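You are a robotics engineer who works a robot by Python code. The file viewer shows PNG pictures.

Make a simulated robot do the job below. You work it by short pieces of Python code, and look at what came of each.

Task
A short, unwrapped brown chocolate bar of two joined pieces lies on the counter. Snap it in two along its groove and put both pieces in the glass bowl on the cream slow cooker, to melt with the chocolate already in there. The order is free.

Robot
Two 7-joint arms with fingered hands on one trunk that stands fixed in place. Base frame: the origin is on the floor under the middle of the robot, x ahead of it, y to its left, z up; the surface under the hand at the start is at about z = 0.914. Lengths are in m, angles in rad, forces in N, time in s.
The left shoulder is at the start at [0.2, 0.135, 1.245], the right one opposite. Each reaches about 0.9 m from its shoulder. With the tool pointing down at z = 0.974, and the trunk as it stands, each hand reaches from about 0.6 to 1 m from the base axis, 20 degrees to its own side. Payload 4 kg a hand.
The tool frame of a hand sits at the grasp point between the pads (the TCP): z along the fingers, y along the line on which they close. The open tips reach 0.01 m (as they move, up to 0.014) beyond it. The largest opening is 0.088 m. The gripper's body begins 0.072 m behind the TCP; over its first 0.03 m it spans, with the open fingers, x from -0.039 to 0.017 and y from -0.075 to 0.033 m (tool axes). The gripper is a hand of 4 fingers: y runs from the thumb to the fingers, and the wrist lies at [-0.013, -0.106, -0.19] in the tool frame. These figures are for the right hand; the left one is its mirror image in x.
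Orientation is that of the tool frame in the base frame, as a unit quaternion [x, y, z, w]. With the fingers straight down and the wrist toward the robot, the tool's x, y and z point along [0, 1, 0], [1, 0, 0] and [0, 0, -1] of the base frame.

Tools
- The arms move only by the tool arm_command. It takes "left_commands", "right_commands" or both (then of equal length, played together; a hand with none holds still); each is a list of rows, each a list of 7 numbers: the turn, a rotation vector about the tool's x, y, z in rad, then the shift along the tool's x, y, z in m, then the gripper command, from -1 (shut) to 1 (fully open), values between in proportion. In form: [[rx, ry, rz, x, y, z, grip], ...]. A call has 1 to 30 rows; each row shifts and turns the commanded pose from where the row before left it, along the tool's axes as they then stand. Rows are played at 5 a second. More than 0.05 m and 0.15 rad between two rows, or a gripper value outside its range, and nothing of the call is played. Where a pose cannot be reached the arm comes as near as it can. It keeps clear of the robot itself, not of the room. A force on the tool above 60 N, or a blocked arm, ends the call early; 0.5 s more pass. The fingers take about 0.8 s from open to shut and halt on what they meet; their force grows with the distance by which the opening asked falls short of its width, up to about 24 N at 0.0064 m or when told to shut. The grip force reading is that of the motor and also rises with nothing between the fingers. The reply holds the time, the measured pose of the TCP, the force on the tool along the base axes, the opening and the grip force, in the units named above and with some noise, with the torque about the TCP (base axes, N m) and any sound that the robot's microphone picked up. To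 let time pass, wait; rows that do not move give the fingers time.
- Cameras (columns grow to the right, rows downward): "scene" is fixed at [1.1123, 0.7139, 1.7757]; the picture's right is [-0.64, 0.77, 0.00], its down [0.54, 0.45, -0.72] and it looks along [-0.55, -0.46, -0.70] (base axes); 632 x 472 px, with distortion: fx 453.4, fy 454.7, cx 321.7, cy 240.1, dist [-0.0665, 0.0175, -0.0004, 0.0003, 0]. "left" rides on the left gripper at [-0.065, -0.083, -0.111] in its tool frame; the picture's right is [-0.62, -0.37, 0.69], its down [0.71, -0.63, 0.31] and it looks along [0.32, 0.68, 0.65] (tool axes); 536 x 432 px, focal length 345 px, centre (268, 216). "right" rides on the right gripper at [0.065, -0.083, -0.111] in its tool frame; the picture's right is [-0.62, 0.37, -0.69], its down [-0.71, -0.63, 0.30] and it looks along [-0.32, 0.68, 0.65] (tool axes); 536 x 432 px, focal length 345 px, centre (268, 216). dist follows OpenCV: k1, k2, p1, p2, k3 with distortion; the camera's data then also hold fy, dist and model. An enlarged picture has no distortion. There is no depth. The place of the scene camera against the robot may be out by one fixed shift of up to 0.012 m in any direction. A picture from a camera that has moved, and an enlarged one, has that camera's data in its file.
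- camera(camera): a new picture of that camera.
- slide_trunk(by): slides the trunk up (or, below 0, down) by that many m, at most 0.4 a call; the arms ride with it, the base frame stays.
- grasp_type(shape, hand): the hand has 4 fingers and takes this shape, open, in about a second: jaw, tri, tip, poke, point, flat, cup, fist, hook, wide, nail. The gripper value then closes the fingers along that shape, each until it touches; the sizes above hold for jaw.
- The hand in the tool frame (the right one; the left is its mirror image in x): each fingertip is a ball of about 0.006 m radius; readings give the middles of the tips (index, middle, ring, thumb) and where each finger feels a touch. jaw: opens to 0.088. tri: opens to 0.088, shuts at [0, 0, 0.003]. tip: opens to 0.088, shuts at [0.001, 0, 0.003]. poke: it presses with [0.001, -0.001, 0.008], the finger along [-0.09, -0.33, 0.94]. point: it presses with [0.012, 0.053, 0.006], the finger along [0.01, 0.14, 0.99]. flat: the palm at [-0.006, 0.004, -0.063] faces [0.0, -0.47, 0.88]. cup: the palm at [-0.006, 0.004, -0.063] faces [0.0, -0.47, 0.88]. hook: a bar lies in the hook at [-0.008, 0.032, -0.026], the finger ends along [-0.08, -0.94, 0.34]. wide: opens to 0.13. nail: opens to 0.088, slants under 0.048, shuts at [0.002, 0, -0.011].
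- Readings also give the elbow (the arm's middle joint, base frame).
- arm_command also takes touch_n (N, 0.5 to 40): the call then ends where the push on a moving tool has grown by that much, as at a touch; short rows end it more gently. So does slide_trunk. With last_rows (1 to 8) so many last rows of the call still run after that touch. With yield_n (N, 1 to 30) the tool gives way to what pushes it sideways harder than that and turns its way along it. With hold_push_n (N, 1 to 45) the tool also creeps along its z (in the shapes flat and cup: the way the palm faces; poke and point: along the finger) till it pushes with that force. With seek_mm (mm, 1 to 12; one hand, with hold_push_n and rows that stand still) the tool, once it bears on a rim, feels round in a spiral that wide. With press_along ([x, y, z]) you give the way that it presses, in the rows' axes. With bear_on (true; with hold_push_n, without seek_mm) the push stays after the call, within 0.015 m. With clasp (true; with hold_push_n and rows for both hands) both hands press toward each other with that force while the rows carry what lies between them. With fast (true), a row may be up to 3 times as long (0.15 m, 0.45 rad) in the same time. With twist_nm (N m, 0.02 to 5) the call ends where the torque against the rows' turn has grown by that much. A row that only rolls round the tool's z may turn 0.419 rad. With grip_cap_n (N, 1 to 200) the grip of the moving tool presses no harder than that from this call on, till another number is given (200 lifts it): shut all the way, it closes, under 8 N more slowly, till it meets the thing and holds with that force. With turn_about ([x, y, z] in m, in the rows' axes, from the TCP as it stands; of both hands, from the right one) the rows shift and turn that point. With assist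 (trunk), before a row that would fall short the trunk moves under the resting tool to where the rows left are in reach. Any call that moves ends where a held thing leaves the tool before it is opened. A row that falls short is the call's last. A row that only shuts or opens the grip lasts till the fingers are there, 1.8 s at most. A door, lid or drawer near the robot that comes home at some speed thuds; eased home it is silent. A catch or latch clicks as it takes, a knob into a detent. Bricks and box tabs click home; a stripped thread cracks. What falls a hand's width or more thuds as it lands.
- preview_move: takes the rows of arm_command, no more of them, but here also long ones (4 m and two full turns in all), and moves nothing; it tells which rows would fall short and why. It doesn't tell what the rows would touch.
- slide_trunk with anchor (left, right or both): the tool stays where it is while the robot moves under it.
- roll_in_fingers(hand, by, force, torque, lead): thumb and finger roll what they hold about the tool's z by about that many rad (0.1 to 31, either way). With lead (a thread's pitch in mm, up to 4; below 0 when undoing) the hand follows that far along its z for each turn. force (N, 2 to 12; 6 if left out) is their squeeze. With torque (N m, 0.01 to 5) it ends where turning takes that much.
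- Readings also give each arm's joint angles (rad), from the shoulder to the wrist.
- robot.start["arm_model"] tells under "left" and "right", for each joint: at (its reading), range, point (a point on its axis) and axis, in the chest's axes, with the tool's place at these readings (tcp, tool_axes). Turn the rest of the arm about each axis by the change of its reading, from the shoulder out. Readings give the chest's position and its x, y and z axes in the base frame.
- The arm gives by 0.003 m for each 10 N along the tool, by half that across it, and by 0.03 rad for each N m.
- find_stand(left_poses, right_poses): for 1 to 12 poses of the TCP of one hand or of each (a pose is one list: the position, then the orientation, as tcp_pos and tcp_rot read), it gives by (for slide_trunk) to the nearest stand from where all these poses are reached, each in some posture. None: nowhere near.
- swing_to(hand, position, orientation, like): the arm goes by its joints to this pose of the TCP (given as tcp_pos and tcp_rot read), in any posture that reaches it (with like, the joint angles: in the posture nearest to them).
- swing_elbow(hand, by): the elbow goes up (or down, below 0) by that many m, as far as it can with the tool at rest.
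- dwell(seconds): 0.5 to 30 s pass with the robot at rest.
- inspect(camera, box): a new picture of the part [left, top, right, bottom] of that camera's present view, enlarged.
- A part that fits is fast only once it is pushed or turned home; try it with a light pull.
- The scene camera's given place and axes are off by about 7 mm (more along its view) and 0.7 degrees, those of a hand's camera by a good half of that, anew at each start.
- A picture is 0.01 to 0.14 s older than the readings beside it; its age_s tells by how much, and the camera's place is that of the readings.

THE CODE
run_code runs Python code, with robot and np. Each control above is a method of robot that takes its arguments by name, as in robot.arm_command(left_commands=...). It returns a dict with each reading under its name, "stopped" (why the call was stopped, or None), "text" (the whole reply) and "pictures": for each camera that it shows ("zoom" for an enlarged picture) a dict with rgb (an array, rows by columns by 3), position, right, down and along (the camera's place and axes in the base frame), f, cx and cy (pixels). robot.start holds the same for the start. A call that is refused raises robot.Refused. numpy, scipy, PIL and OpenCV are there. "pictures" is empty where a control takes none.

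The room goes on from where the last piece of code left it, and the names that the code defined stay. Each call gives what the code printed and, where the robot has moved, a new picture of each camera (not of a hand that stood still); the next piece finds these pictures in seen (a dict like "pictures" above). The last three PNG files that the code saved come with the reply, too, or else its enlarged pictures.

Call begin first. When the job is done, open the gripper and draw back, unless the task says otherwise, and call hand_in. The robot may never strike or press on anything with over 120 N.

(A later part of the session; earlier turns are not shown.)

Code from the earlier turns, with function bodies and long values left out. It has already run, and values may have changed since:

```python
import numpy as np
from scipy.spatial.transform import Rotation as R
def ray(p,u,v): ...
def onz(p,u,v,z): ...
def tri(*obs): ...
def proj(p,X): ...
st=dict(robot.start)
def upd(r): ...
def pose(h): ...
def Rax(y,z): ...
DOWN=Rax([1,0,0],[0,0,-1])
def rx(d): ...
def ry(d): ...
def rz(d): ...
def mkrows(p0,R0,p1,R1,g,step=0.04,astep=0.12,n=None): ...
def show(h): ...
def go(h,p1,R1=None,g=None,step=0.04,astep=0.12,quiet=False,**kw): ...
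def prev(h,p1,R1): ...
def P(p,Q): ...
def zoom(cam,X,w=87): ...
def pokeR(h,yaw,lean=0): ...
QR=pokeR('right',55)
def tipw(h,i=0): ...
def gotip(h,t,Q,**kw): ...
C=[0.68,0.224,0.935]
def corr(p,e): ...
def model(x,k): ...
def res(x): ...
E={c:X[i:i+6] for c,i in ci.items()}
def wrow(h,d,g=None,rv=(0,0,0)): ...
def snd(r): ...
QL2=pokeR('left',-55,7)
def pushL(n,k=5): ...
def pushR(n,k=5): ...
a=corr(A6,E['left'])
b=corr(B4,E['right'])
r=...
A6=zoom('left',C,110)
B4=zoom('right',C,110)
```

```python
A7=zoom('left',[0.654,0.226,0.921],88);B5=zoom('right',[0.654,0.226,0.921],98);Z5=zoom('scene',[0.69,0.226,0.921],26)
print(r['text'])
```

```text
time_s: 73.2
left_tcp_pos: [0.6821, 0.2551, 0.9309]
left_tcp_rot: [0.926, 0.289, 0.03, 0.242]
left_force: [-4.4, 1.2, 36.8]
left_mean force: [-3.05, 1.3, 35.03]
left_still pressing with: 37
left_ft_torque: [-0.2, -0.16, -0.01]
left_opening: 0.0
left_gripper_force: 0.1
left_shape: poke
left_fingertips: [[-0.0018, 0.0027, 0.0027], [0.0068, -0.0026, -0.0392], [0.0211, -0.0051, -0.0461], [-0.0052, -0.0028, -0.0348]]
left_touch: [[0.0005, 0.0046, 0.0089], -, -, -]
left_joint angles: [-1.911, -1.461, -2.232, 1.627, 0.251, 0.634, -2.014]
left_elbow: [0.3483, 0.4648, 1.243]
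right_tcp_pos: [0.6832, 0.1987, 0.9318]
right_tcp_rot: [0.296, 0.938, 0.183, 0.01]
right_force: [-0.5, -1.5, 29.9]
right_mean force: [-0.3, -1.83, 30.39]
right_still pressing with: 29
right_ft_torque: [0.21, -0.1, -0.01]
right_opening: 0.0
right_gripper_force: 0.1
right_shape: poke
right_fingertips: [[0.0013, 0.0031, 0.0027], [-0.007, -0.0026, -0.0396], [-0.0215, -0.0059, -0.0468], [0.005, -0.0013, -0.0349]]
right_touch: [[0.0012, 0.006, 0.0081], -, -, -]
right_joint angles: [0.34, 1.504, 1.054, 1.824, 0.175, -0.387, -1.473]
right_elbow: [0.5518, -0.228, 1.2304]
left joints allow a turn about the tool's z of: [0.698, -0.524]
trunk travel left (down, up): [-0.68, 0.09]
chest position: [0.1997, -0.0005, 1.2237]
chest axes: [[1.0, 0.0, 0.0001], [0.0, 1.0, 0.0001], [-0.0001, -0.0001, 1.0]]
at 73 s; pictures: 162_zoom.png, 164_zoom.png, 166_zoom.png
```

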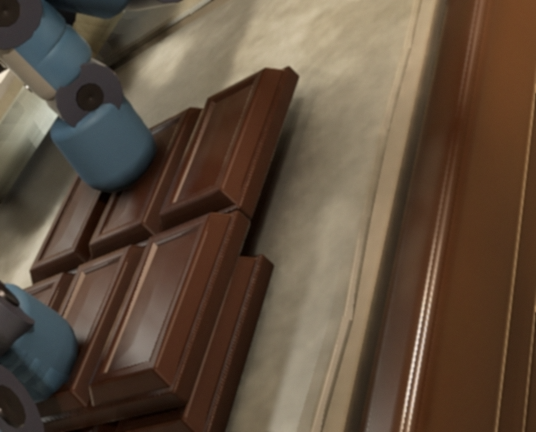

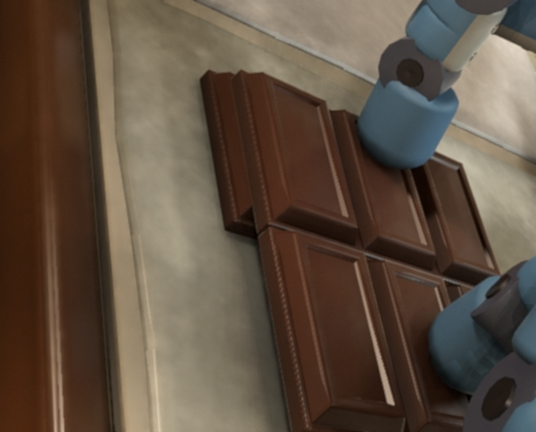

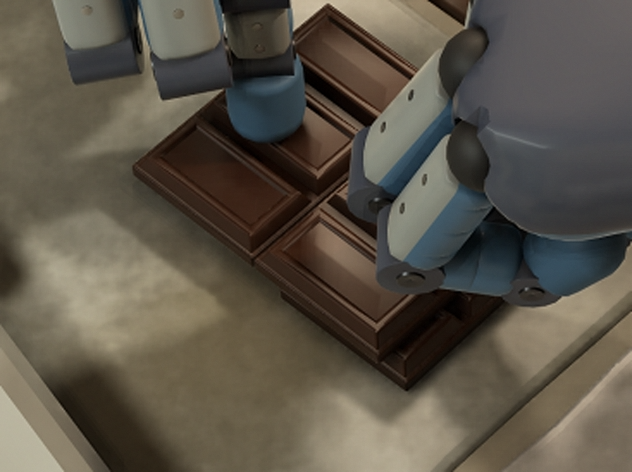

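```python
r=pushL(43,4)
for n in (33,37):
    if snd(r) or r['stopped']: break
    r=pushR(n,4)
A7=zoom('left',C,110);B5=zoom('right',C,110)
```

```text
43 L [0.6824 0.2511 0.9297] [-4.3, 2.5, 43.3] [-0.0018, 0.0027, 0.0027] R [0.6842 0.2027 0.9305] [-0.4, -1.5, 29.1] None []
R 33 L [0.6824 0.2511 0.9298] [-4.2, 1.8, 42.7] R [0.6842 0.2026 0.9304] [0.2, -2.4, 33.5] [0.0013, 0.0031, 0.0027] None []
R 37 L [0.6824 0.2511 0.9298] [-4.7, 1.8, 42.9] R [0.6842 0.2026 0.9304] [-1.2, -2.6, 36.7] [0.0013, 0.0031, 0.0027] None []
at 77 s; pictures: scene, 171_zoom.png, 173_zoom.png
```

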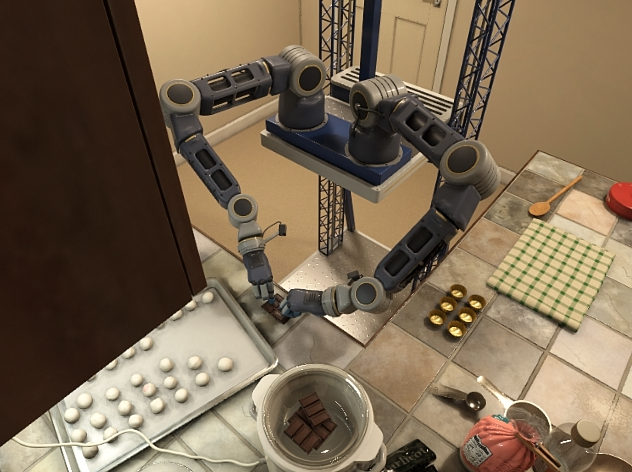

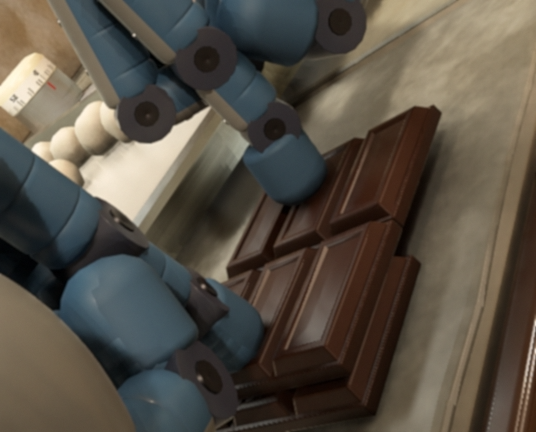

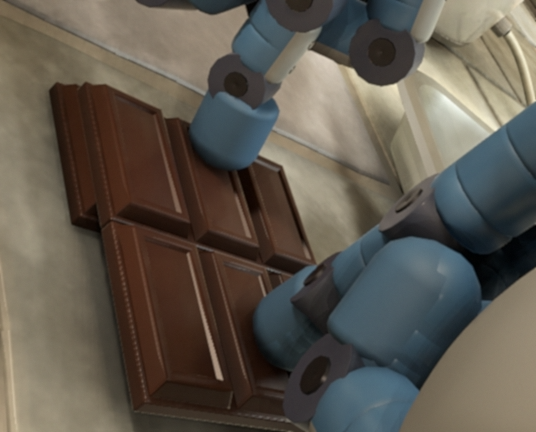

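```python
AM=robot.start['arm_model']
def fk(h,q,chest=None,axes=None):
    m=AM[h];T=np.eye(4)
    pts=[]
    for i in range(7):
        a=np.array(m['axis'][i]);a/=np.linalg.norm(a);pt=np.array(m['point'][i]);Rm=R.from_rotvec(a*(q[i]-m['at'][i])).as_matrix()
        pts.append(T[:3,:3]@pt+T[:3,3])
        Ti=np.eye(4);Ti[:3,:3]=Rm;Ti[:3,3]=pt-Rm@pt;T=T@Ti
    p=T[:3,:3]@m['tcp']+T[:3,3];M=T[:3,:3]@np.array(m['tool_axes']).T
    c=np.array(st['chest position'] if chest is None else chest);A=np.array(st['chest axes']).T
    return c+A@p,A@M,[c+A@x for x in pts]
for h in ('left','right'): print(h,fk(h,st[h+'_joint angles'])[0]-pose(h)[0],st[h+'_force'])
a=corr(A7,E['left']);b=corr(B5,E['right'])
print('nh_t',tri((a,346,372),(b,84,86)))
print('groove',tri((a,399,222),(b,104,226)))
print('nl',tri((a,438,109),(b,135,406)))
print('Pnh',tri((a,375,414),(b,50,88)),'Pnl',tri((a,421,261),(b,72,226)))
for h in ('left','right'):
    p,Q=pose(h);print(h,'contact',p+Q.apply(st[h+'_touch'][0]))
r=pushR(20,4);r=pushL(25,4);r=pushR(6,5);r=pushL(9,5)
for h in ('left','right'): print(h,fk(h,st[h+'_joint angles'])[0]-pose(h)[0],st[h+'_force'])
```

```text
left [-0.0012 -0.0009  0.001 ] [-4.7, 1.8, 42.9]
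right [-0.0009 -0.0015  0.0005] [-1.2, -2.6, 36.7]
nh_t (array([0.6554, 0.2598, 0.9211]), [0.0005, 0.0005])
groove (array([0.6546, 0.2252, 0.9206]), [0.0001, 0.0001])
nl (array([0.6547, 0.1913, 0.92  ]), [0.0, 0.0])
Pnh (array([0.653 , 0.264 , 0.9144]), [0.0003, 0.0003]) Pnl (array([0.6537, 0.2298, 0.9136]), [0.0001, 0.0001])
left contact [0.6871 0.2489 0.9264]
right contact [0.6862 0.2065 0.9262]
R 20 L [0.6825 0.251  0.9298] [-3.8, 2.6, 42.4] R [0.6844 0.2028 0.9308] [0.7, 0.0, 20.6] [0.0011, 0.0041, 0.0027] None []
25 L [0.682  0.2512 0.9293] [-1.6, -0.5, 25.5] [-0.0021, 0.0019, 0.0025] R [0.684  0.203  0.9302] [0.7, 1.0, 20.6] None []
R 6 L [0.6821 0.2507 0.9287] [-3.6, -0.4, 27.1] R [0.683  0.2017 0.9307] [1.6, 1.4, 5.2] [0.0014, 0.002, 0.0025] None []
9 L [0.682  0.2508 0.929 ] [-0.1, -1.5, 9.1] [-0.0023, 0.0023, 0.0034] R [0.6834 0.2025 0.9309] [0.8, -0.1, 5.4] None []
left [-0.0005 -0.0017  0.0012] [-0.1, -1.5, 9.1]
right [-0.0012 -0.0009  0.0001] [0.8, -0.1, 5.4]
at 82 s; pictures: scene
```

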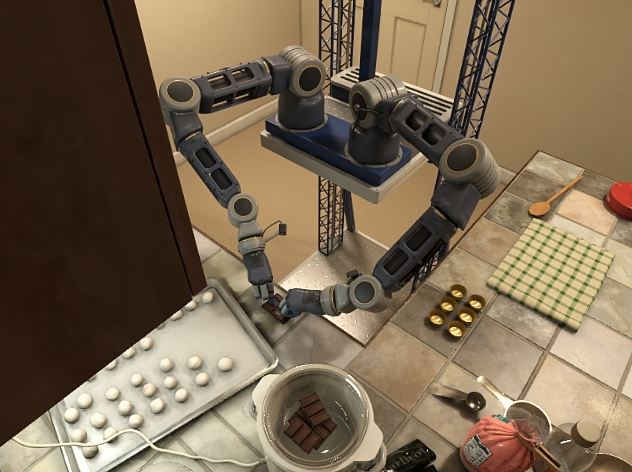

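```python
r=upd(robot.arm_command(right_commands=[wrow('right',[0,0,0.002])]*4+[wrow('right',[0,-0.003,0])]*1));print(tipw('right'),st['right_force'])
r=pushL(5,3)
p,Q=pose('left')
r=upd(robot.arm_command(left_commands=[wrow('left',[0,0.0008,0])]*7+[wrow('left',[0,0,0])]*2,hold_push_n=5,press_along=[float(v) for v in Q.inv().apply([0,0,-1])],bear_on=True));print(tipw('left'),st['left_force'],st['left_fingertips'][0])
A7=zoom('left',C,110);B5=zoom('right',C,110)
```

```text
[0.681  0.1985 0.936 ] [0.4, -0.3, 0.9]
5 L [0.6805 0.2512 0.9293] [0.7, -0.1, 4.8] [-0.0023, 0.0023, 0.0034] R [0.6811 0.1985 0.936 ] [-0.3, 0.0, 0.3] None []
[0.6829 0.2546 0.9298] [0.7, -3.1, 5.8] [-0.0008, 0.0037, 0.0033]
at 87 s; pictures: scene, right, left, 184_zoom.png, 186_zoom.png
```

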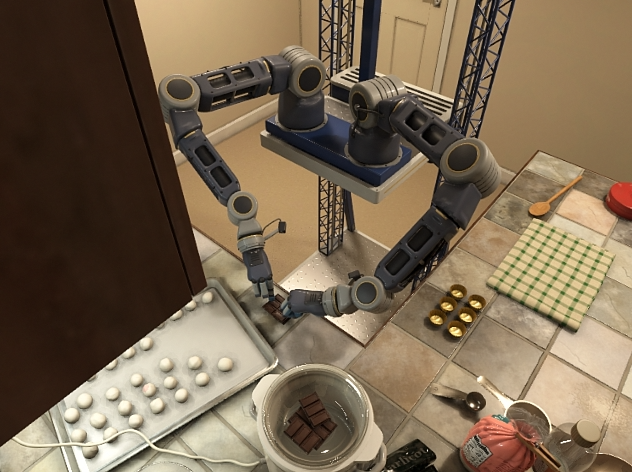

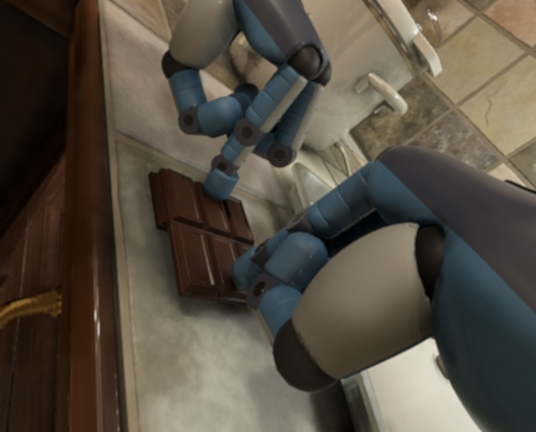

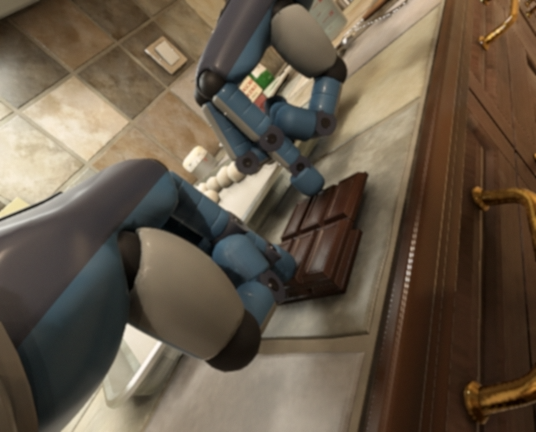

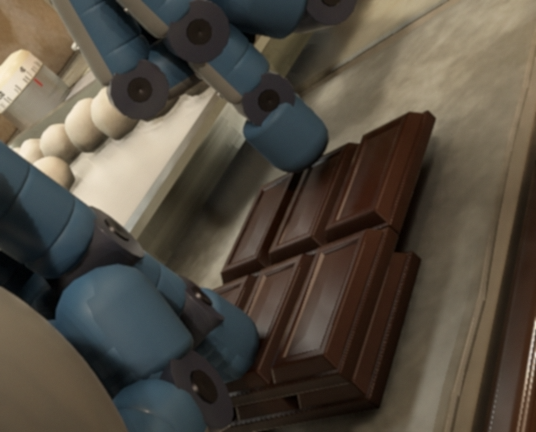

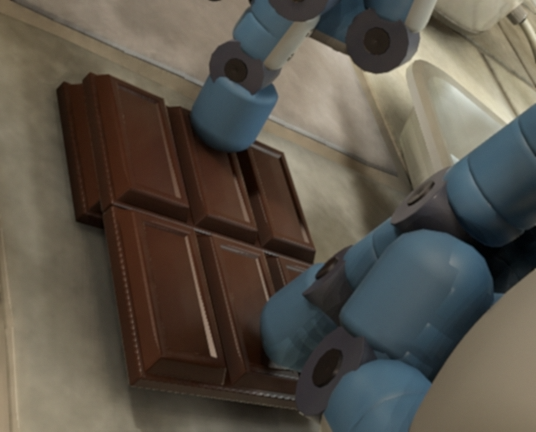

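```python
a=corr(A7,E['left']);b=corr(B5,E['right'])
print('nh_t',tri((a,351,376),(b,84,76)))
print('groove',tri((a,398,232),(b,104,210)))
print('nl',tri((a,434,115),(b,131,381)))
print('Pnh',tri((a,379,406),(b,56,86)),'Pnl',tri((a,421,257),(b,76,220)))
p,Q=pose('left');print('contact',p+Q.apply(st['left_touch'][0]),tipw('left'),tipw('right'))
```

```text
nh_t (array([0.6544, 0.2615, 0.9214]), [0.0008, 0.0008])
groove (array([0.6543, 0.2283, 0.921 ]), [0.0007, 0.0007])
nl (array([0.6539, 0.1947, 0.9213]), [0.0006, 0.0006])
Pnh (array([0.6528, 0.2636, 0.9149]), [0.0005, 0.0005]) Pnl (array([0.6531, 0.2301, 0.9147]), [0.0006, 0.0006])
contact [0.6823 0.2543 0.9252] [0.6829 0.2546 0.9298] [0.6811 0.1985 0.9359]
at 87 s; pictures: none, as the robot has not moved
```

```python
r=pushL(14,4)
r=gotip('right',[0.681,0.1985,0.926],QR,step=0.001,touch_n=2.5);print(tipw('right'))
r=pushR(7,4)
r=pushL(25,4)
r=pushR(15,4)
for h in ('left','right'):
    p,Q=pose(h);print(h,'contact',p+Q.apply(st[h+'_touch'][0]))
A7=zoom('left',C,110);B5=zoom('right',C,110);Z5=zoom('scene',[0.69,0.226,0.921],26)
```

```text
14 L [0.6832 0.2545 0.9293] [-0.9, -2.6, 14.0] [-0.001, 0.0041, 0.0035] R [0.681  0.1983 0.9358] [-0.8, 0.7, 0.8] None []
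STOP stopped in row 5 (right hand): the force on the tool changed by as much as was asked; the commanded pose now lies on the row's line, as far along as the tool got
right p [0.6812 0.194  0.9335] y [0.554 0.764 0.332] z [ 0.115  0.325 -0.939] F [-0.7, -0.3, 1.6] T [-0.01, -0.01, -0.02] open 0.0 gf 0.1 elbow [0.5516, -0.2228, 1.2385] q [0.339, 1.473, 1.04, 1.841, 0.187, -0.387, -1.452]
[0.6805 0.1965 0.9315]
R 7 L [0.6823 0.2554 0.9289] [-0.5, -2.4, 14.6] R [0.6801 0.1968 0.9311] [-1.1, -0.1, 6.7] [0.0025, 0.0002, 0.0027] None []
25 L [0.6822 0.2557 0.9286] [-2.7, -0.7, 25.0] [-0.0012, 0.0028, 0.0031] R [0.6798 0.1974 0.9314] [0.4, -0.4, 5.4] None []
R 15 L [0.6822 0.2558 0.9286] [-1.2, -0.3, 25.3] R [0.6805 0.1981 0.9307] [-1.1, -1.2, 16.1] [0.0022, 0.001, 0.0034] None []
left contact [0.6855 0.2536 0.9256]
right contact [0.683  0.2005 0.9254]
at 94 s; pictures: scene, right, 194_zoom.png, 196_zoom.png, 198_zoom.png
```

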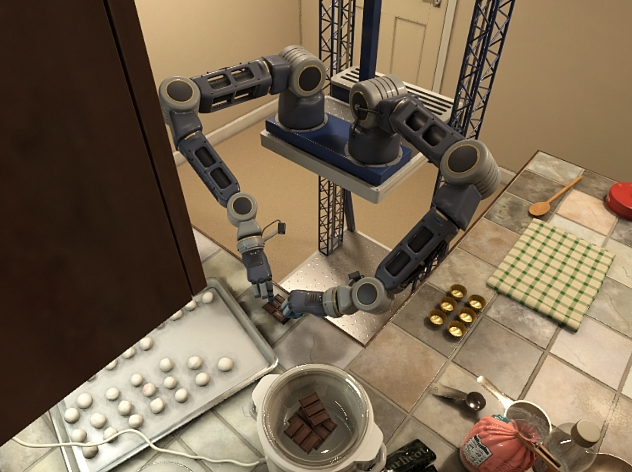

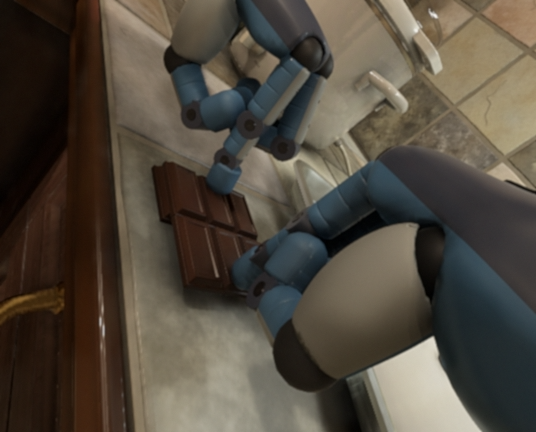

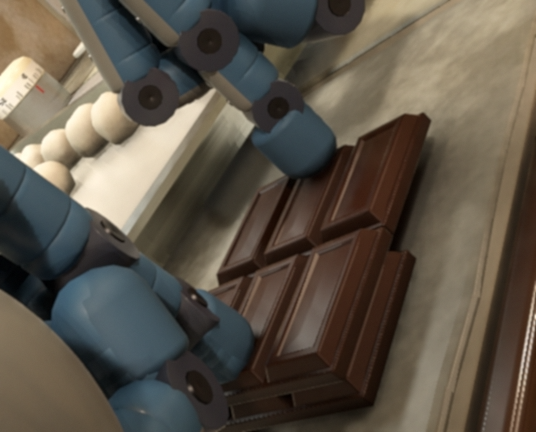

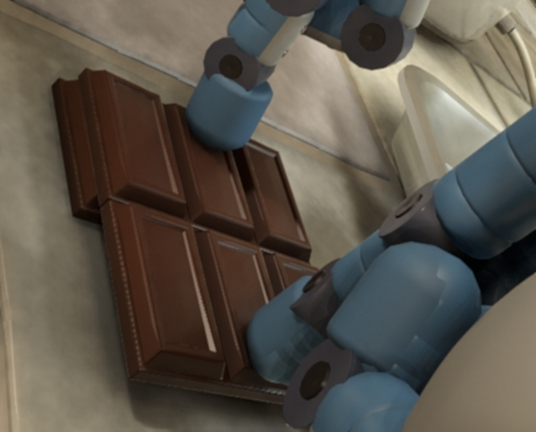

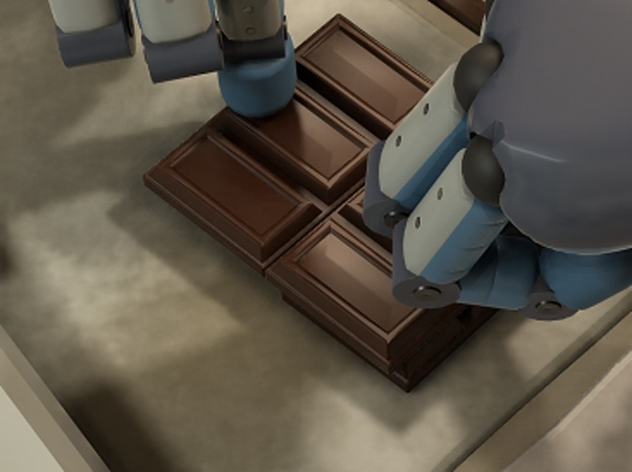

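```python
def broke(r): return bool(snd(r)) or bool(r['stopped']) or tipw('right')[2]<0.9275
for f,n in ((pushL,36),(pushR,23),(pushR,27),(pushL,42),(pushR,30),(pushR,33),(pushL,45),(pushR,36)):
    r=f(n,3)
    if broke(r): break
print(r['text'])
A7=zoom('left',C,110);B5=zoom('right',C,110);Z5=zoom('scene',[0.69,0.226,0.921],26)
```

```text
36 L [0.6835 0.2546 0.9297] [-3.2, -0.5, 36.9] [-0.0009, 0.0043, 0.003] R [0.6804 0.198  0.9307] [-1.1, -2.0, 14.2] None []
R 23 L [0.6834 0.2545 0.9297] [-3.5, -1.7, 35.4] R [0.6818 0.198  0.9313] [1.1, 1.7, 21.3] [0.0022, -0.0005, 0.0021] None []
R 27 L [0.6835 0.2545 0.9298] [-2.4, -1.3, 35.3] R [0.6804 0.196  0.9292] [1.3, 5.5, 26.3] [0.0029, -0.004, 0.0019] None []
42 L [0.6831 0.2541 0.9288] [-3.3, -0.2, 41.8] [-0.0014, 0.004, 0.0039] R [0.6801 0.1957 0.9271] [3.3, 3.5, 27.2] None []
time_s: 98.0
left_tcp_pos: [0.6814, 0.2594, 0.9302]
left_tcp_rot: [0.926, 0.288, 0.031, 0.243]
left_force: [-3.3, -0.2, 41.8]
left_mean force: [-2.94, -0.31, 39.63]
left_still pressing with: 42
left_ft_torque: [-0.24, -0.2, -0.01]
left_opening: 0.0
left_gripper_force: 0.2
left_shape: poke
left_fingertips: [[-0.0014, 0.004, 0.0039], [0.0068, -0.0026, -0.0392], [0.0211, -0.0051, -0.0461], [-0.0052, -0.0028, -0.0348]]
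left_touch: [[0.0016, 0.0052, 0.007], -, -, -]
left_joint angles: [-1.922, -1.428, -2.262, 1.621, 0.318, 0.66, -2.056]
left_elbow: [0.349, 0.4635, 1.2458]
right_tcp_pos: [0.6845, 0.1965, 0.93]
right_tcp_rot: [0.297, 0.937, 0.181, 0.009]
right_force: [3.3, 3.5, 27.2]
right_mean force: [3.59, 4.46, 25.6]
right_still pressing with: 27
right_ft_torque: [0.02, 0.07, -0.04]
right_opening: 0.0
right_gripper_force: 0.1
right_shape: poke
right_fingertips: [[0.0029, -0.004, 0.0019], [-0.007, -0.0026, -0.0396], [-0.0215, -0.0059, -0.0468], [0.005, -0.0013, -0.0349]]
right_touch: [[0.0025, -0.0035, 0.0046], -, -, -]
right_joint angles: [0.337, 1.473, 1.045, 1.833, 0.176, -0.382, -1.443]
right_elbow: [0.5498, -0.2232, 1.236]
left joints allow a turn about the tool's z of: [0.698, -0.524]
trunk travel left (down, up): [-0.673, 0.097]
chest position: [0.1993, -0.0003, 1.219]
chest axes: [[1.0, 0.0, 0.0], [0.0, 1.0, 0.0], [0.0, 0.0, 1.0]]
at 98 s; pictures: scene, 205_zoom.png, 207_zoom.png, 209_zoom.png
```

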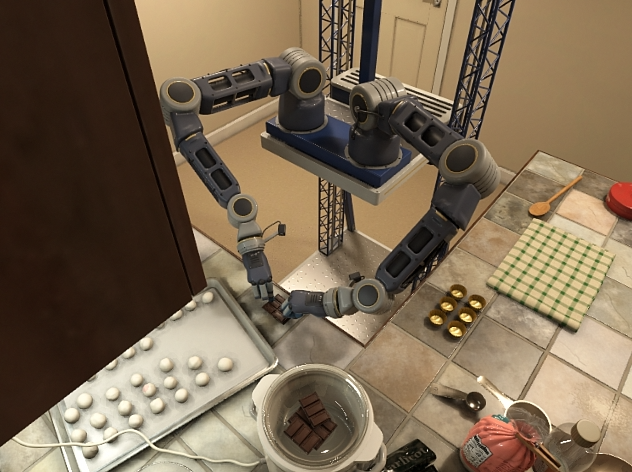

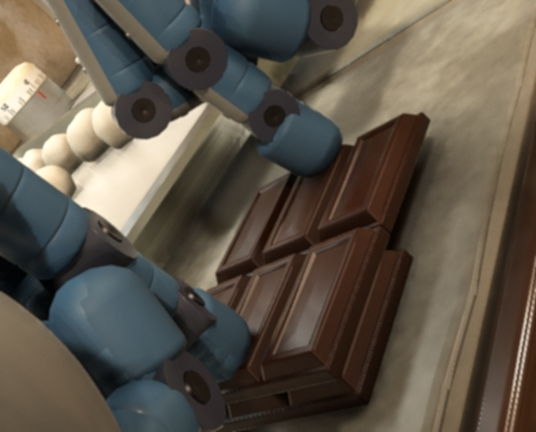

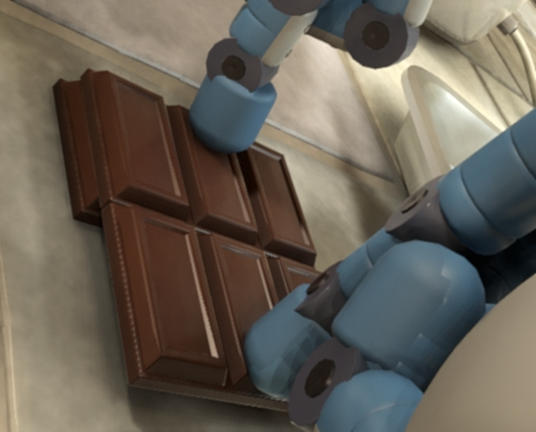

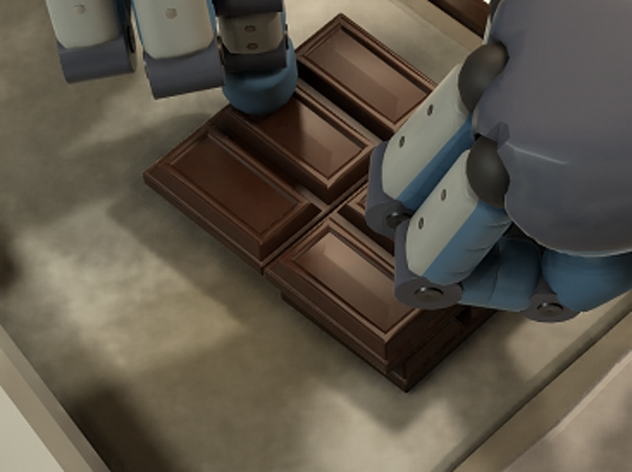

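```python
r=pushR(6,4);r=pushL(15,4)
r=upd(robot.arm_command(right_commands=[wrow('right',[0,0,0.002])]*5));print(tipw('right'),st['right_force'],st['right_fingertips'][0])
QR2=pokeR('right',55,7)
def gotip2(h,t,Q,tip,**kw): return go(h,np.array(t)-Q.apply(tip),Q,**kw)
TR=[0.0017,0.0,0.0027]
gotip2('right',[0.681,0.198,0.938],QR2,TR,step=0.003,astep=0.03)
gotip2('right',[0.681,0.198,0.935],QR2,TR,step=0.002,astep=0.03)
r=upd(robot.arm_command(right_commands=[wrow('right',[0,0,-0.001])]*9,touch_n=2.5));print(tipw('right'),st['right_force'],st['right_fingertips'][0])
r=pushR(8,4)
for h in ('left','right'):
    p,Q=pose(h);print(h,'contact',p+Q.apply(st[h+'_touch'][0]))
A7=zoom('left',C,110);B5=zoom('right',C,110);Z5=zoom('scene',[0.69,0.226,0.921],26)
```

```text
R 6 L [0.6826 0.2554 0.9292] [-4.2, 0.2, 41.6] R [0.6752 0.1909 0.9312] [1.8, 1.1, 7.0] [0.0038, -0.0076, -0.0007] None []
15 L [0.683  0.2541 0.9285] [3.2, -3.3, 15.0] [-0.0022, 0.0022, 0.0038] R [0.6756 0.1911 0.9311] [-0.6, -0.2, 5.3] None []
[0.6808 0.1986 0.9355] [0.3, 1.0, 1.5] [0.0021, 0.0005, 0.0037]
right p [0.6833 0.1969 0.9419] y [0.527 0.726 0.442] z [ 0.18   0.413 -0.893] F [-0.1, 0.3, -0.3] T [0.01, 0.05, -0.04] open 0.0 gf 0.0 elbow [0.5416, -0.2508, 1.2054] q [0.419, 1.567, 1.117, 1.881, 0.031, -0.421, -1.445]
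right p [0.6804 0.193  0.9359] y [0.527 0.727 0.44 ] z [ 0.179  0.411 -0.894] F [0.4, -0.6, -0.2] T [0.01, 0.02, 0.0] open 0.0 gf 0.0 elbow [0.5432, -0.2548, 1.1975] q [0.422, 1.58, 1.112, 1.883, 0.019, -0.424, -1.447]
[0.6798 0.1959 0.9294] [-0.2, 0.5, 1.9] [0.0021, 0.0005, 0.0037]
R 8 L [0.6844 0.2554 0.9287] [-0.9, 0.0, 16.9] R [0.6799 0.1962 0.9285] [-1.1, -0.9, 9.6] [0.0021, 0.0005, 0.0037] None []
left contact [0.6845 0.2536 0.9257]
right contact [0.6832 0.1979 0.9251]
at 108 s; pictures: scene, right, 219_zoom.png, 221_zoom.png, 223_zoom.png
```

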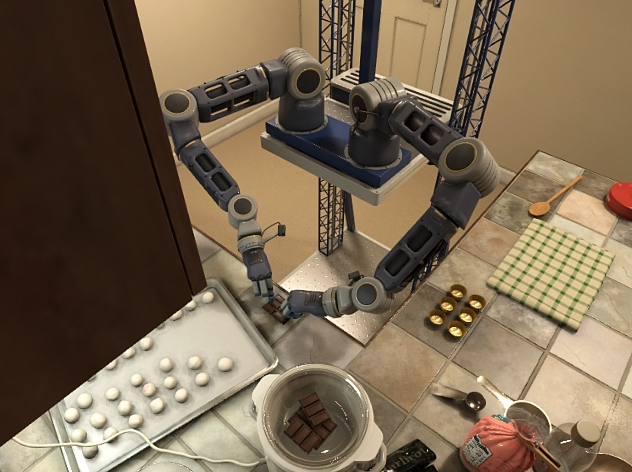

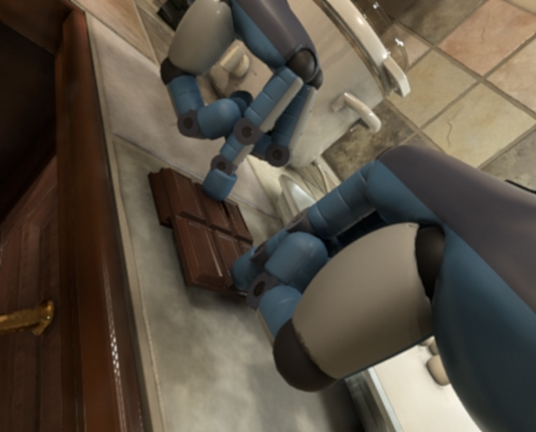

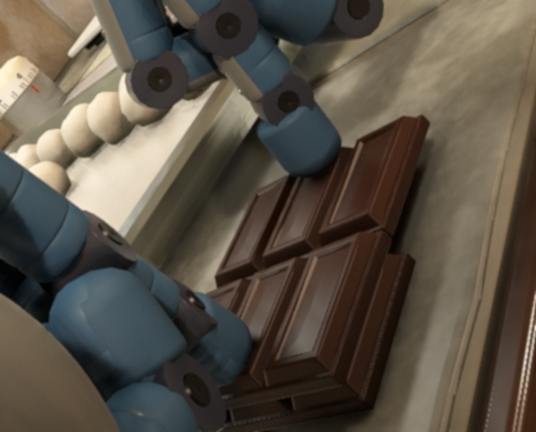

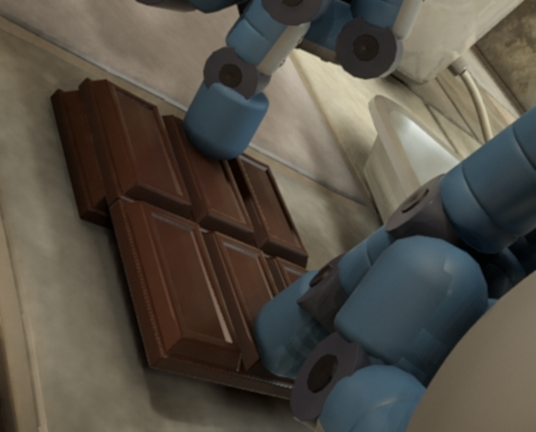

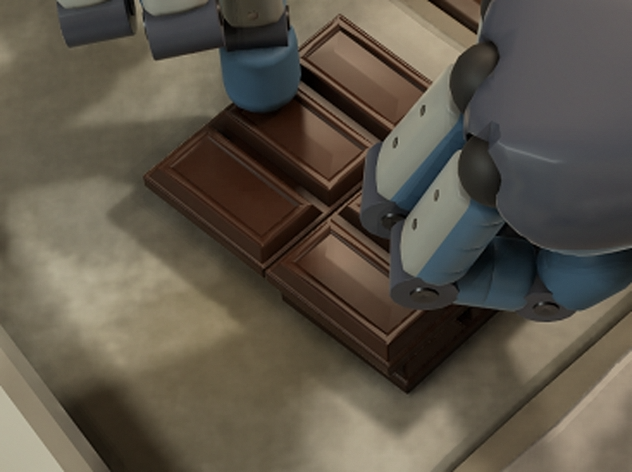

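```python
def broke(r): return bool(snd(r)) or bool(r['stopped']) or tipw('right')[2]<0.9265 or st['right_fingertips'][0][1]<-0.0025
for f,n in ((pushL,30),(pushR,17),(pushL,42),(pushR,24),(pushR,28),(pushL,45),(pushR,31),(pushR,34)):
    r=f(n,3)
    if broke(r): break
print(r['text'])
A7=zoom('left',C,110);B5=zoom('right',C,110);Z5=zoom('scene',[0.69,0.226,0.921],26)
```

```text
30 L [0.6855 0.2551 0.9294] [-3.4, 0.4, 29.2] [-0.0002, 0.0049, 0.004] R [0.6801 0.1958 0.9293] [-1.3, -1.2, 9.1] None []
R 17 L [0.6839 0.2552 0.9303] [-2.7, 0.8, 29.7] R [0.6799 0.1956 0.929 ] [-3.1, -2.2, 16.6] [0.0017, 0.0009, 0.003] None []
42 L [0.6848 0.2561 0.9276] [-3.8, 0.7, 42.3] [-0.0006, 0.0038, 0.0053] R [0.6801 0.1959 0.9282] [-0.3, -1.3, 15.2] None []
R 24 L [0.6847 0.2558 0.9276] [-3.7, -0.1, 40.7] R [0.6778 0.1967 0.9291] [-4.0, -4.9, 23.5] [0.0019, 0.0019, 0.0034] None []
R 28 L [0.6848 0.2557 0.9277] [-3.3, 0.1, 41.5] R [0.6777 0.1966 0.9289] [-5.3, -6.9, 28.0] [0.0019, 0.0019, 0.0034] None []
45 L [0.6849 0.2556 0.9277] [-3.4, 0.1, 45.3] [-0.0006, 0.0038, 0.0053] R [0.6779 0.1969 0.9293] [-4.7, -7.3, 27.9] None []
R 31 L [0.6837 0.2549 0.9289] [-1.2, 0.5, 43.8] R [0.6797 0.1968 0.9298] [-6.3, -9.1, 31.8] [0.0018, 0.0027, 0.0034] None []
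R 34 L [0.6835 0.2555 0.9281] [1.1, 1.2, 45.0] R [0.6797 0.1968 0.9298] [-7.1, -9.2, 32.9] [0.0018, 0.0027, 0.0034] None []
time_s: 116.1
left_tcp_pos: [0.6825, 0.2617, 0.9292]
left_tcp_rot: [0.925, 0.289, 0.031, 0.243]
left_force: [1.1, 1.2, 45.0]
left_mean force: [-0.86, 0.91, 44.57]
left_still pressing with: 45
left_ft_torque: [-0.3, -0.19, 0.03]
left_opening: 0.0
left_gripper_force: 0.1
left_shape: poke
left_fingertips: [[-0.0025, 0.0044, 0.0038], [0.0068, -0.0026, -0.0392], [0.0211, -0.0051, -0.0461], [-0.0052, -0.0028, -0.0348]]
left_touch: [[-0.0006, 0.0046, 0.008], -, -, -]
left_joint angles: [-1.92, -1.435, -2.255, 1.616, 0.307, 0.66, -2.049]
left_elbow: [0.3492, 0.4636, 1.2459]
right_tcp_pos: [0.6791, 0.1924, 0.9314]
right_tcp_rot: [0.288, 0.927, 0.238, 0.029]
right_force: [-7.1, -9.2, 32.9]
right_mean force: [-6.44, -9.03, 33.39]
right_still pressing with: 34
right_ft_torque: [0.17, -0.09, -0.02]
right_opening: 0.0
right_gripper_force: 0.0
right_shape: poke
right_fingertips: [[0.0018, 0.0027, 0.0034], [-0.007, -0.0026, -0.0396], [-0.0215, -0.0059, -0.0468], [0.0047, -0.0024, -0.0355]]
right_touch: [[-0.0001, 0.0053, 0.0079], -, -, -]
right_joint angles: [0.435, 1.616, 1.114, 1.876, -0.03, -0.422, -1.443]
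right_elbow: [0.5399, -0.258, 1.1848]
right joints allow a turn about the tool's z of: [5.76, -3.316]
trunk travel left (down, up): [-0.673, 0.097]
chest position: [0.1994, -0.0007, 1.2183]
chest axes: [[1.0, 0.0, 0.0005], [0.0, 1.0, 0.0005], [-0.0005, -0.0005, 1.0]]
at 116 s; pictures: scene, 234_zoom.png, 236_zoom.png, 238_zoom.png
```

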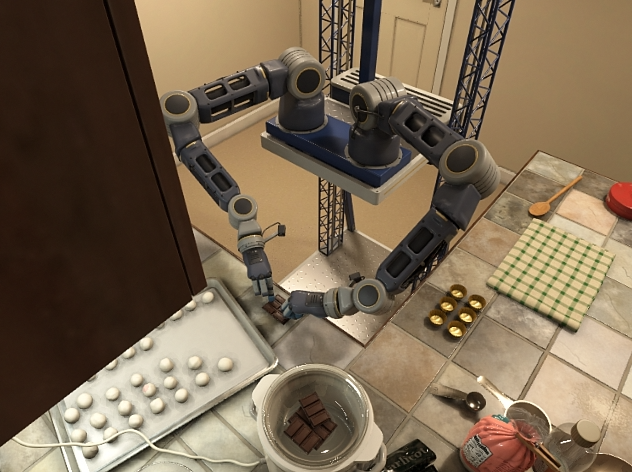

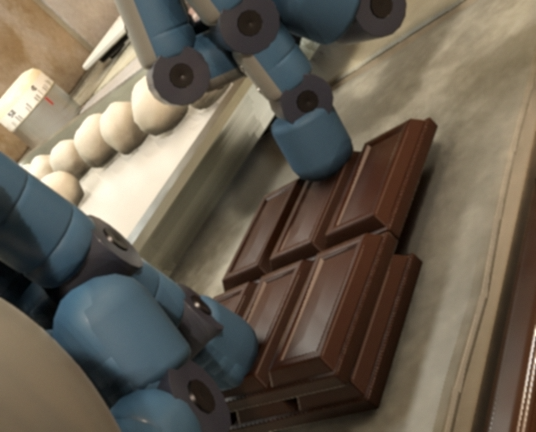

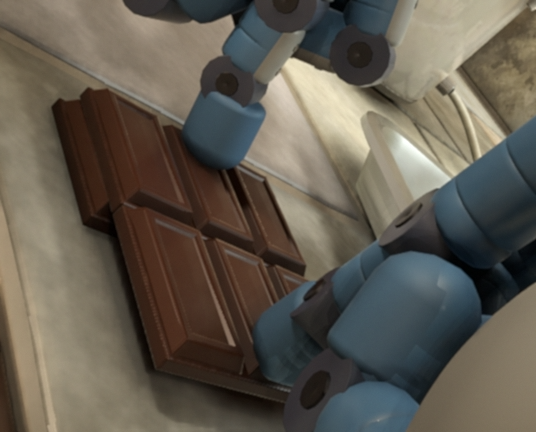

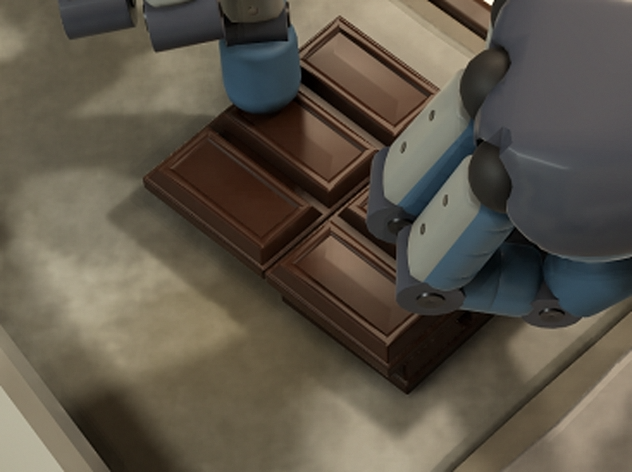

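```python
for f,n in ((pushR,37),(pushR,39.5)):
    r=f(n,4)
    if broke(r): break
A7=zoom('left',C,110);B5=zoom('right',C,110);Z5=zoom('scene',[0.69,0.226,0.921],26)
```

```text
R 37 L [0.6831 0.2566 0.9287] [-0.4, -0.3, 44.5] R [0.6796 0.1967 0.9296] [-5.9, -10.0, 37.8] [0.0018, 0.0027, 0.0034] None []
R 39.5 L [0.6831 0.2564 0.929 ] [-1.3, 0.3, 44.8] R [0.6801 0.1971 0.928 ] [-8.2, -9.5, 39.6] [0.0018, 0.0027, 0.0034] None []
at 119 s; pictures: scene, 243_zoom.png, 245_zoom.png, 247_zoom.png
```

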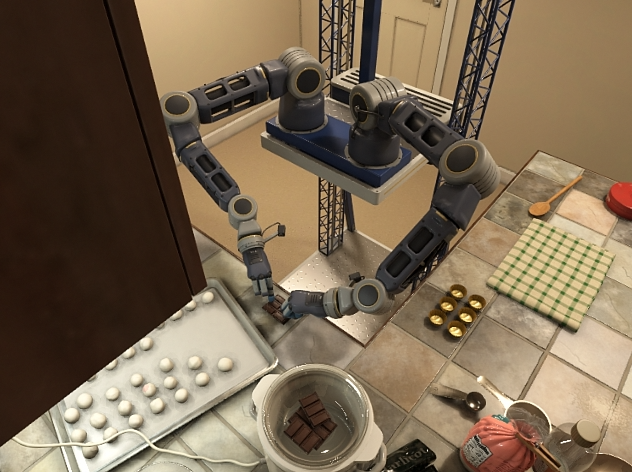

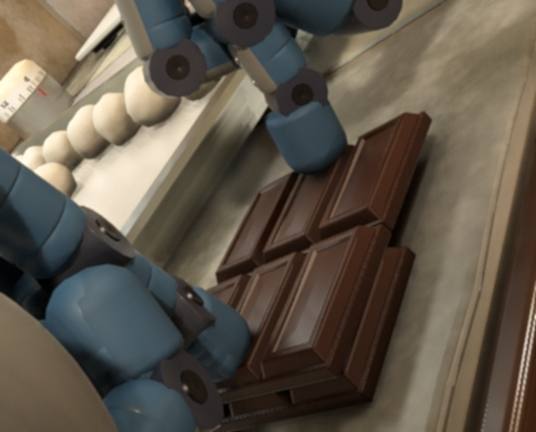

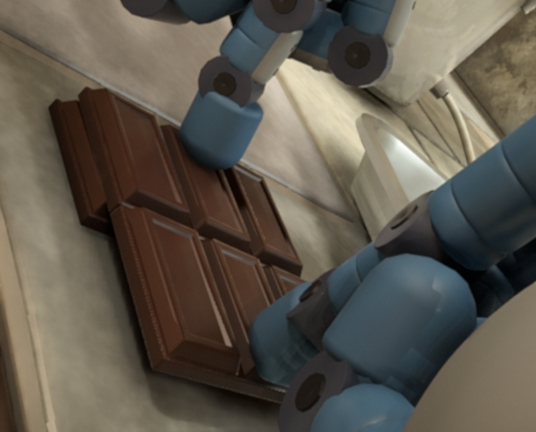

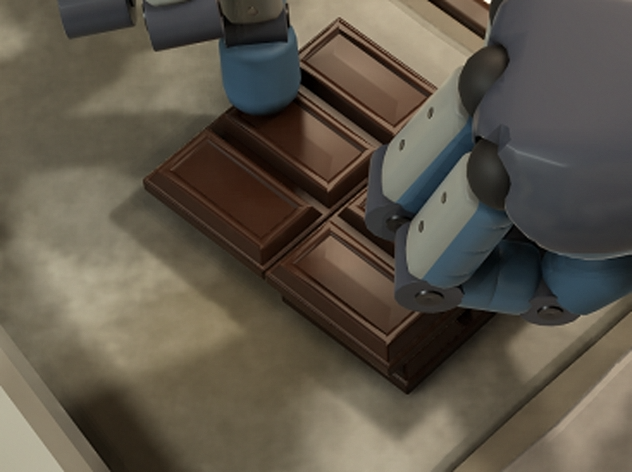

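```python
r=pushR(20,4);r=pushL(28,4);r=pushR(5,4);r=pushL(8,4)
r=upd(robot.arm_command(right_commands=[wrow('right',[0,0,0.002])]*5));print(tipw('right'),st['right_force'])
r=upd(robot.arm_command(left_commands=[wrow('left',[0,0,0.0015])]*10+[wrow('left',[0,0,0.005])]*3));print(tipw('left'),st['left_force'])
gotip2('right',[0.681,0.208,0.938],QR2,TR,step=0.003)
r=upd(robot.arm_command(right_commands=[wrow('right',[0,0,-0.001])]*14,touch_n=2.5));print(tipw('right'),st['right_force'],st['right_fingertips'][0])
A7=zoom('left',C,110);B5=zoom('right',C,110)
```

```text
R 20 L [0.6833 0.2563 0.9287] [-2.2, -0.5, 43.6] R [0.6783 0.1979 0.9293] [-3.0, -5.6, 19.9] [0.0018, 0.0027, 0.0034] None []
28 L [0.6838 0.2555 0.9287] [2.4, -1.2, 26.9] [-0.0009, 0.0019, 0.0029] R [0.6786 0.1982 0.9294] [-3.0, -5.1, 21.5] None []
R 5 L [0.6837 0.2557 0.9286] [-0.3, -0.1, 28.3] R [0.6808 0.1986 0.9298] [-1.6, -1.5, 5.5] [0.0018, 0.0027, 0.0034] None []
8 L [0.6823 0.2571 0.9285] [1.7, -0.8, 8.2] [-0.0017, 0.0009, 0.0027] R [0.6812 0.199  0.9297] [-1.2, -1.1, 6.0] None []
[0.6799 0.1969 0.9367] [-0.5, 0.4, -0.1]
[0.6816 0.2564 0.9542] [0.2, 0.2, 0.3]
right p [0.6822 0.207  0.9404] y [0.529 0.726 0.44 ] z [ 0.18   0.411 -0.894] F [-0.6, 0.0, -0.2] T [-0.01, -0.03, -0.01] open 0.0 gf 0.1 elbow [0.5464, -0.2382, 1.2069] q [0.384, 1.56, 1.108, 1.868, 0.017, -0.435, -1.412]
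[0.6799 0.2082 0.9279] [-0.8, 0.2, 0.6] [0.002, -0.0004, 0.0026]
at 133 s; pictures: scene, right, left, 258_zoom.png, 260_zoom.png
```

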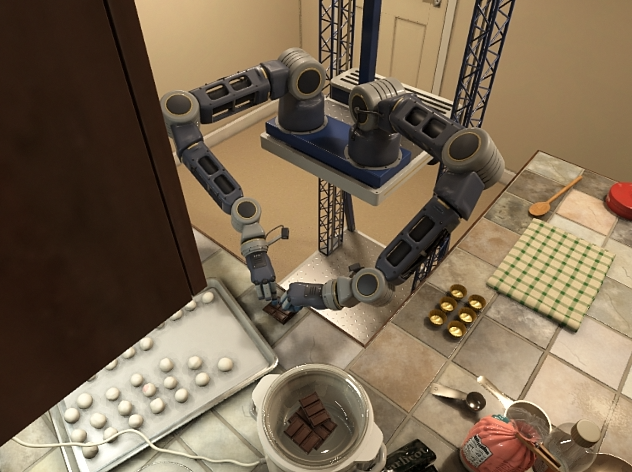

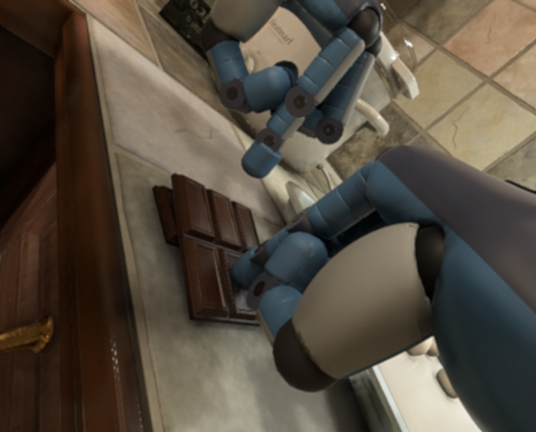

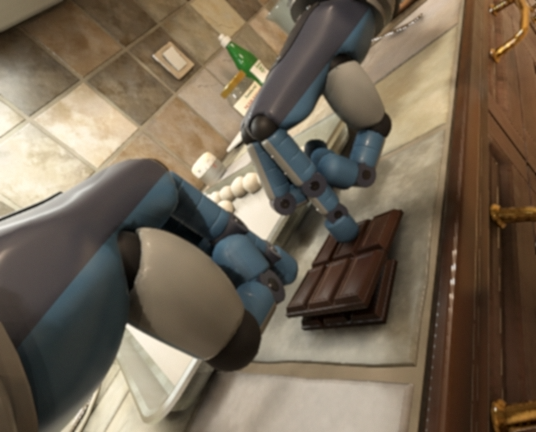

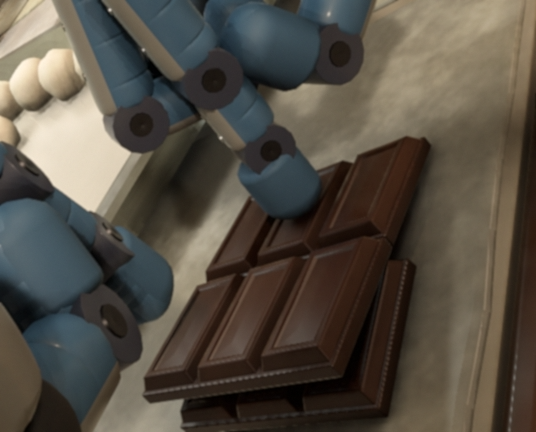

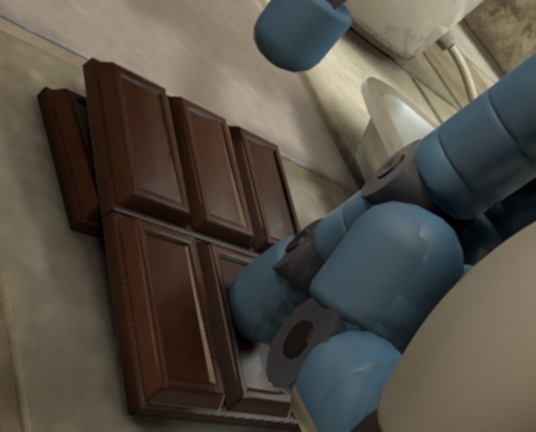

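```python
r=pushR(4,3)
p,Q=pose('right')
r=upd(robot.arm_command(right_commands=[wrow('right',[0,-0.0016,0])]*15+[wrow('right',[0,0,0])]*2,hold_push_n=4,press_along=[float(v) for v in Q.inv().apply([0,0,-1])],bear_on=True));print(tipw('right'),st['right_force'],st['right_fingertips'][0])
C=[0.68,0.21,0.925]
A7=zoom('left',C,110);B5=zoom('right',C,120);Z5=zoom('scene',C,36)
```

```text
R 4 L [0.6815 0.2564 0.9538] [-0.3, -0.5, -0.6] R [0.6813 0.2106 0.9261] [0.5, -0.5, 5.1] [0.002, 0.0005, 0.0024] None []
[0.6818 0.1844 0.9203] [0.1, -0.4, -0.3] [0.002, 0.0007, 0.0026]
at 137 s; pictures: scene, right, 265_zoom.png, 267_zoom.png, 269_zoom.png
```

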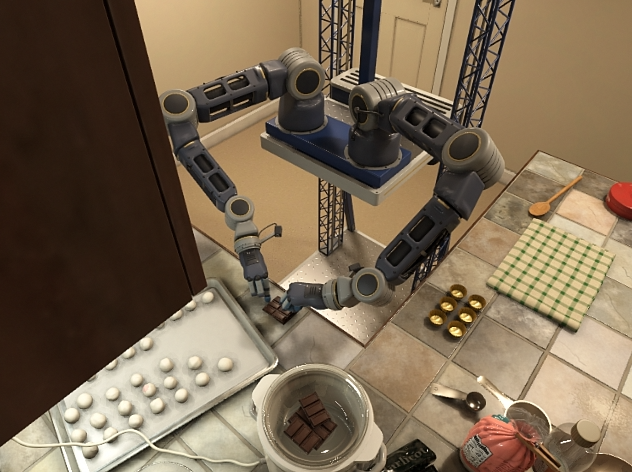

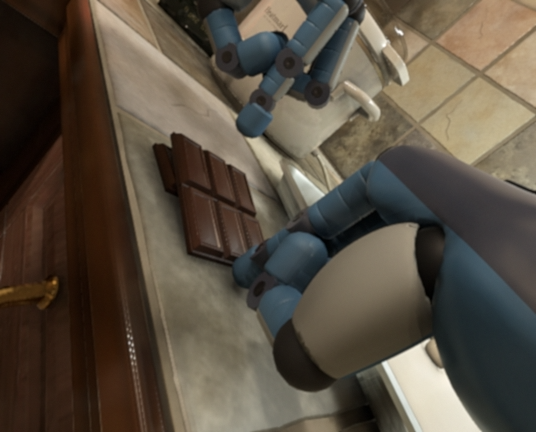

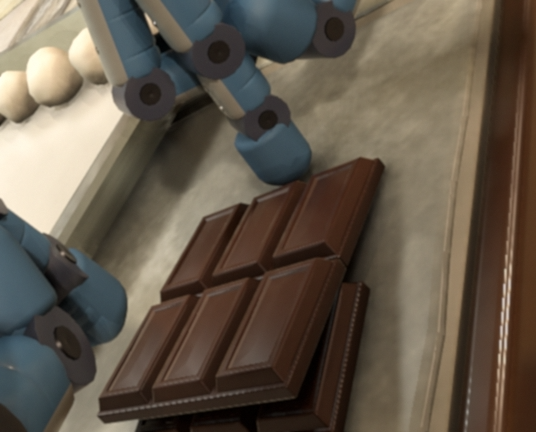

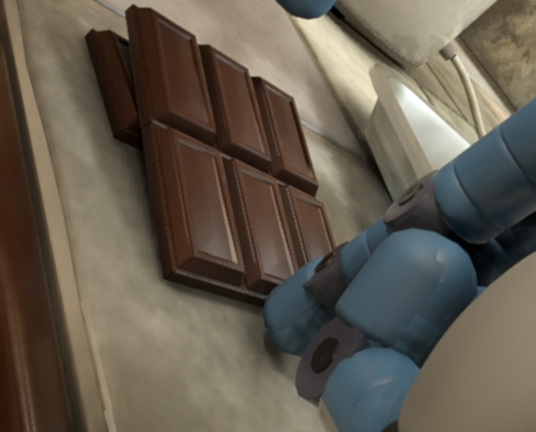

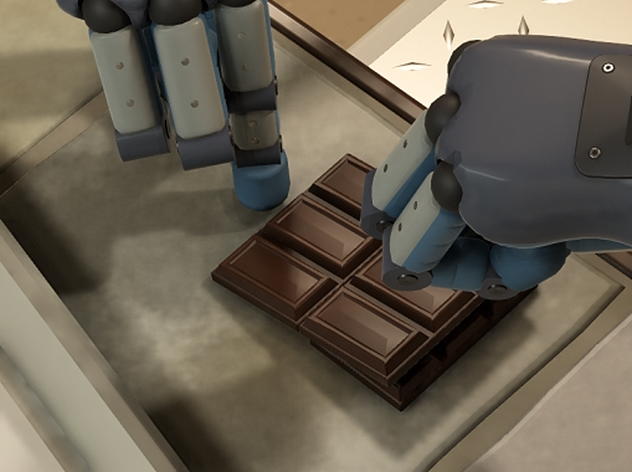

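```python
r=upd(robot.arm_command(right_commands=[wrow('right',[0,-0.002,0.004])]+[wrow('right',[0,0,0.012])]*3))
go('right',[0.67,0.07,1.01],QR2,step=0.025)
p,Q=pose('left');go('left',p+[0,0.02,0.05],step=0.02)
QG=rx(8)*DOWN
prev('left',[0.681,0.246,0.99],QG)
go('left',[0.681,0.246,0.99],QG,step=0.02,astep=0.1)
r=upd(robot.grasp_type(shape='tri',hand='left'));r=upd(robot.dwell(seconds=0.8));print(st['left_fingertips'],st['left_opening'])
C=[0.68,0.228,0.925]
A7=zoom('left',C,110);B5=zoom('right',C,70);Z5=zoom('scene',C,36)
```

```text
right p [0.6734 0.0692 1.0087] y [0.529 0.725 0.442] z [ 0.18   0.413 -0.893] F [0.4, 1.7, 0.6] T [-0.02, -0.02, -0.05] open 0.0 gf 0.0 elbow [0.4809, -0.355, 1.2814] q [0.759, 1.349, 1.136, 2.108, -0.037, -0.248, -1.332]
left p [0.6815 0.2805 1.0067] y [ 0.529 -0.721  0.447] z [ 0.184 -0.417 -0.89 ] F [1.0, -0.1, 0.6] T [0.0, 0.0, 0.02] open 0.0 gf 0.1 elbow [0.3332, 0.4621, 1.3111] q [-1.878, -1.279, -2.21, 1.663, 0.307, 0.714, -1.934]
every row is in reach
left fingertips at the last pose, as now bent (base frame): [[0.683, 0.244, 0.987], [0.679, 0.247, 1.03], [0.676, 0.26, 1.039], [0.679, 0.235, 1.024]]
left p [0.6822 0.244  0.9893] y [ 1.    -0.001 -0.002] z [-0.001  0.14  -0.99 ] F [-0.7, -0.2, 0.5] T [0.02, 0.03, 0.0] open 0.0 gf 0.0 elbow [0.3893, 0.4127, 1.3684] q [-2.065, -1.115, -2.07, 2.154, 0.867, -0.789, -1.696]
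[[-0.0077, 0.0462, 0.0033], [0.0065, 0.0497, 0.0029], [0.0211, -0.0051, -0.0461], [-0.0002, -0.0495, 0.0014]] 0.081
at 147 s; pictures: scene, right, left, 279_zoom.png, 281_zoom.png, 283_zoom.png
```

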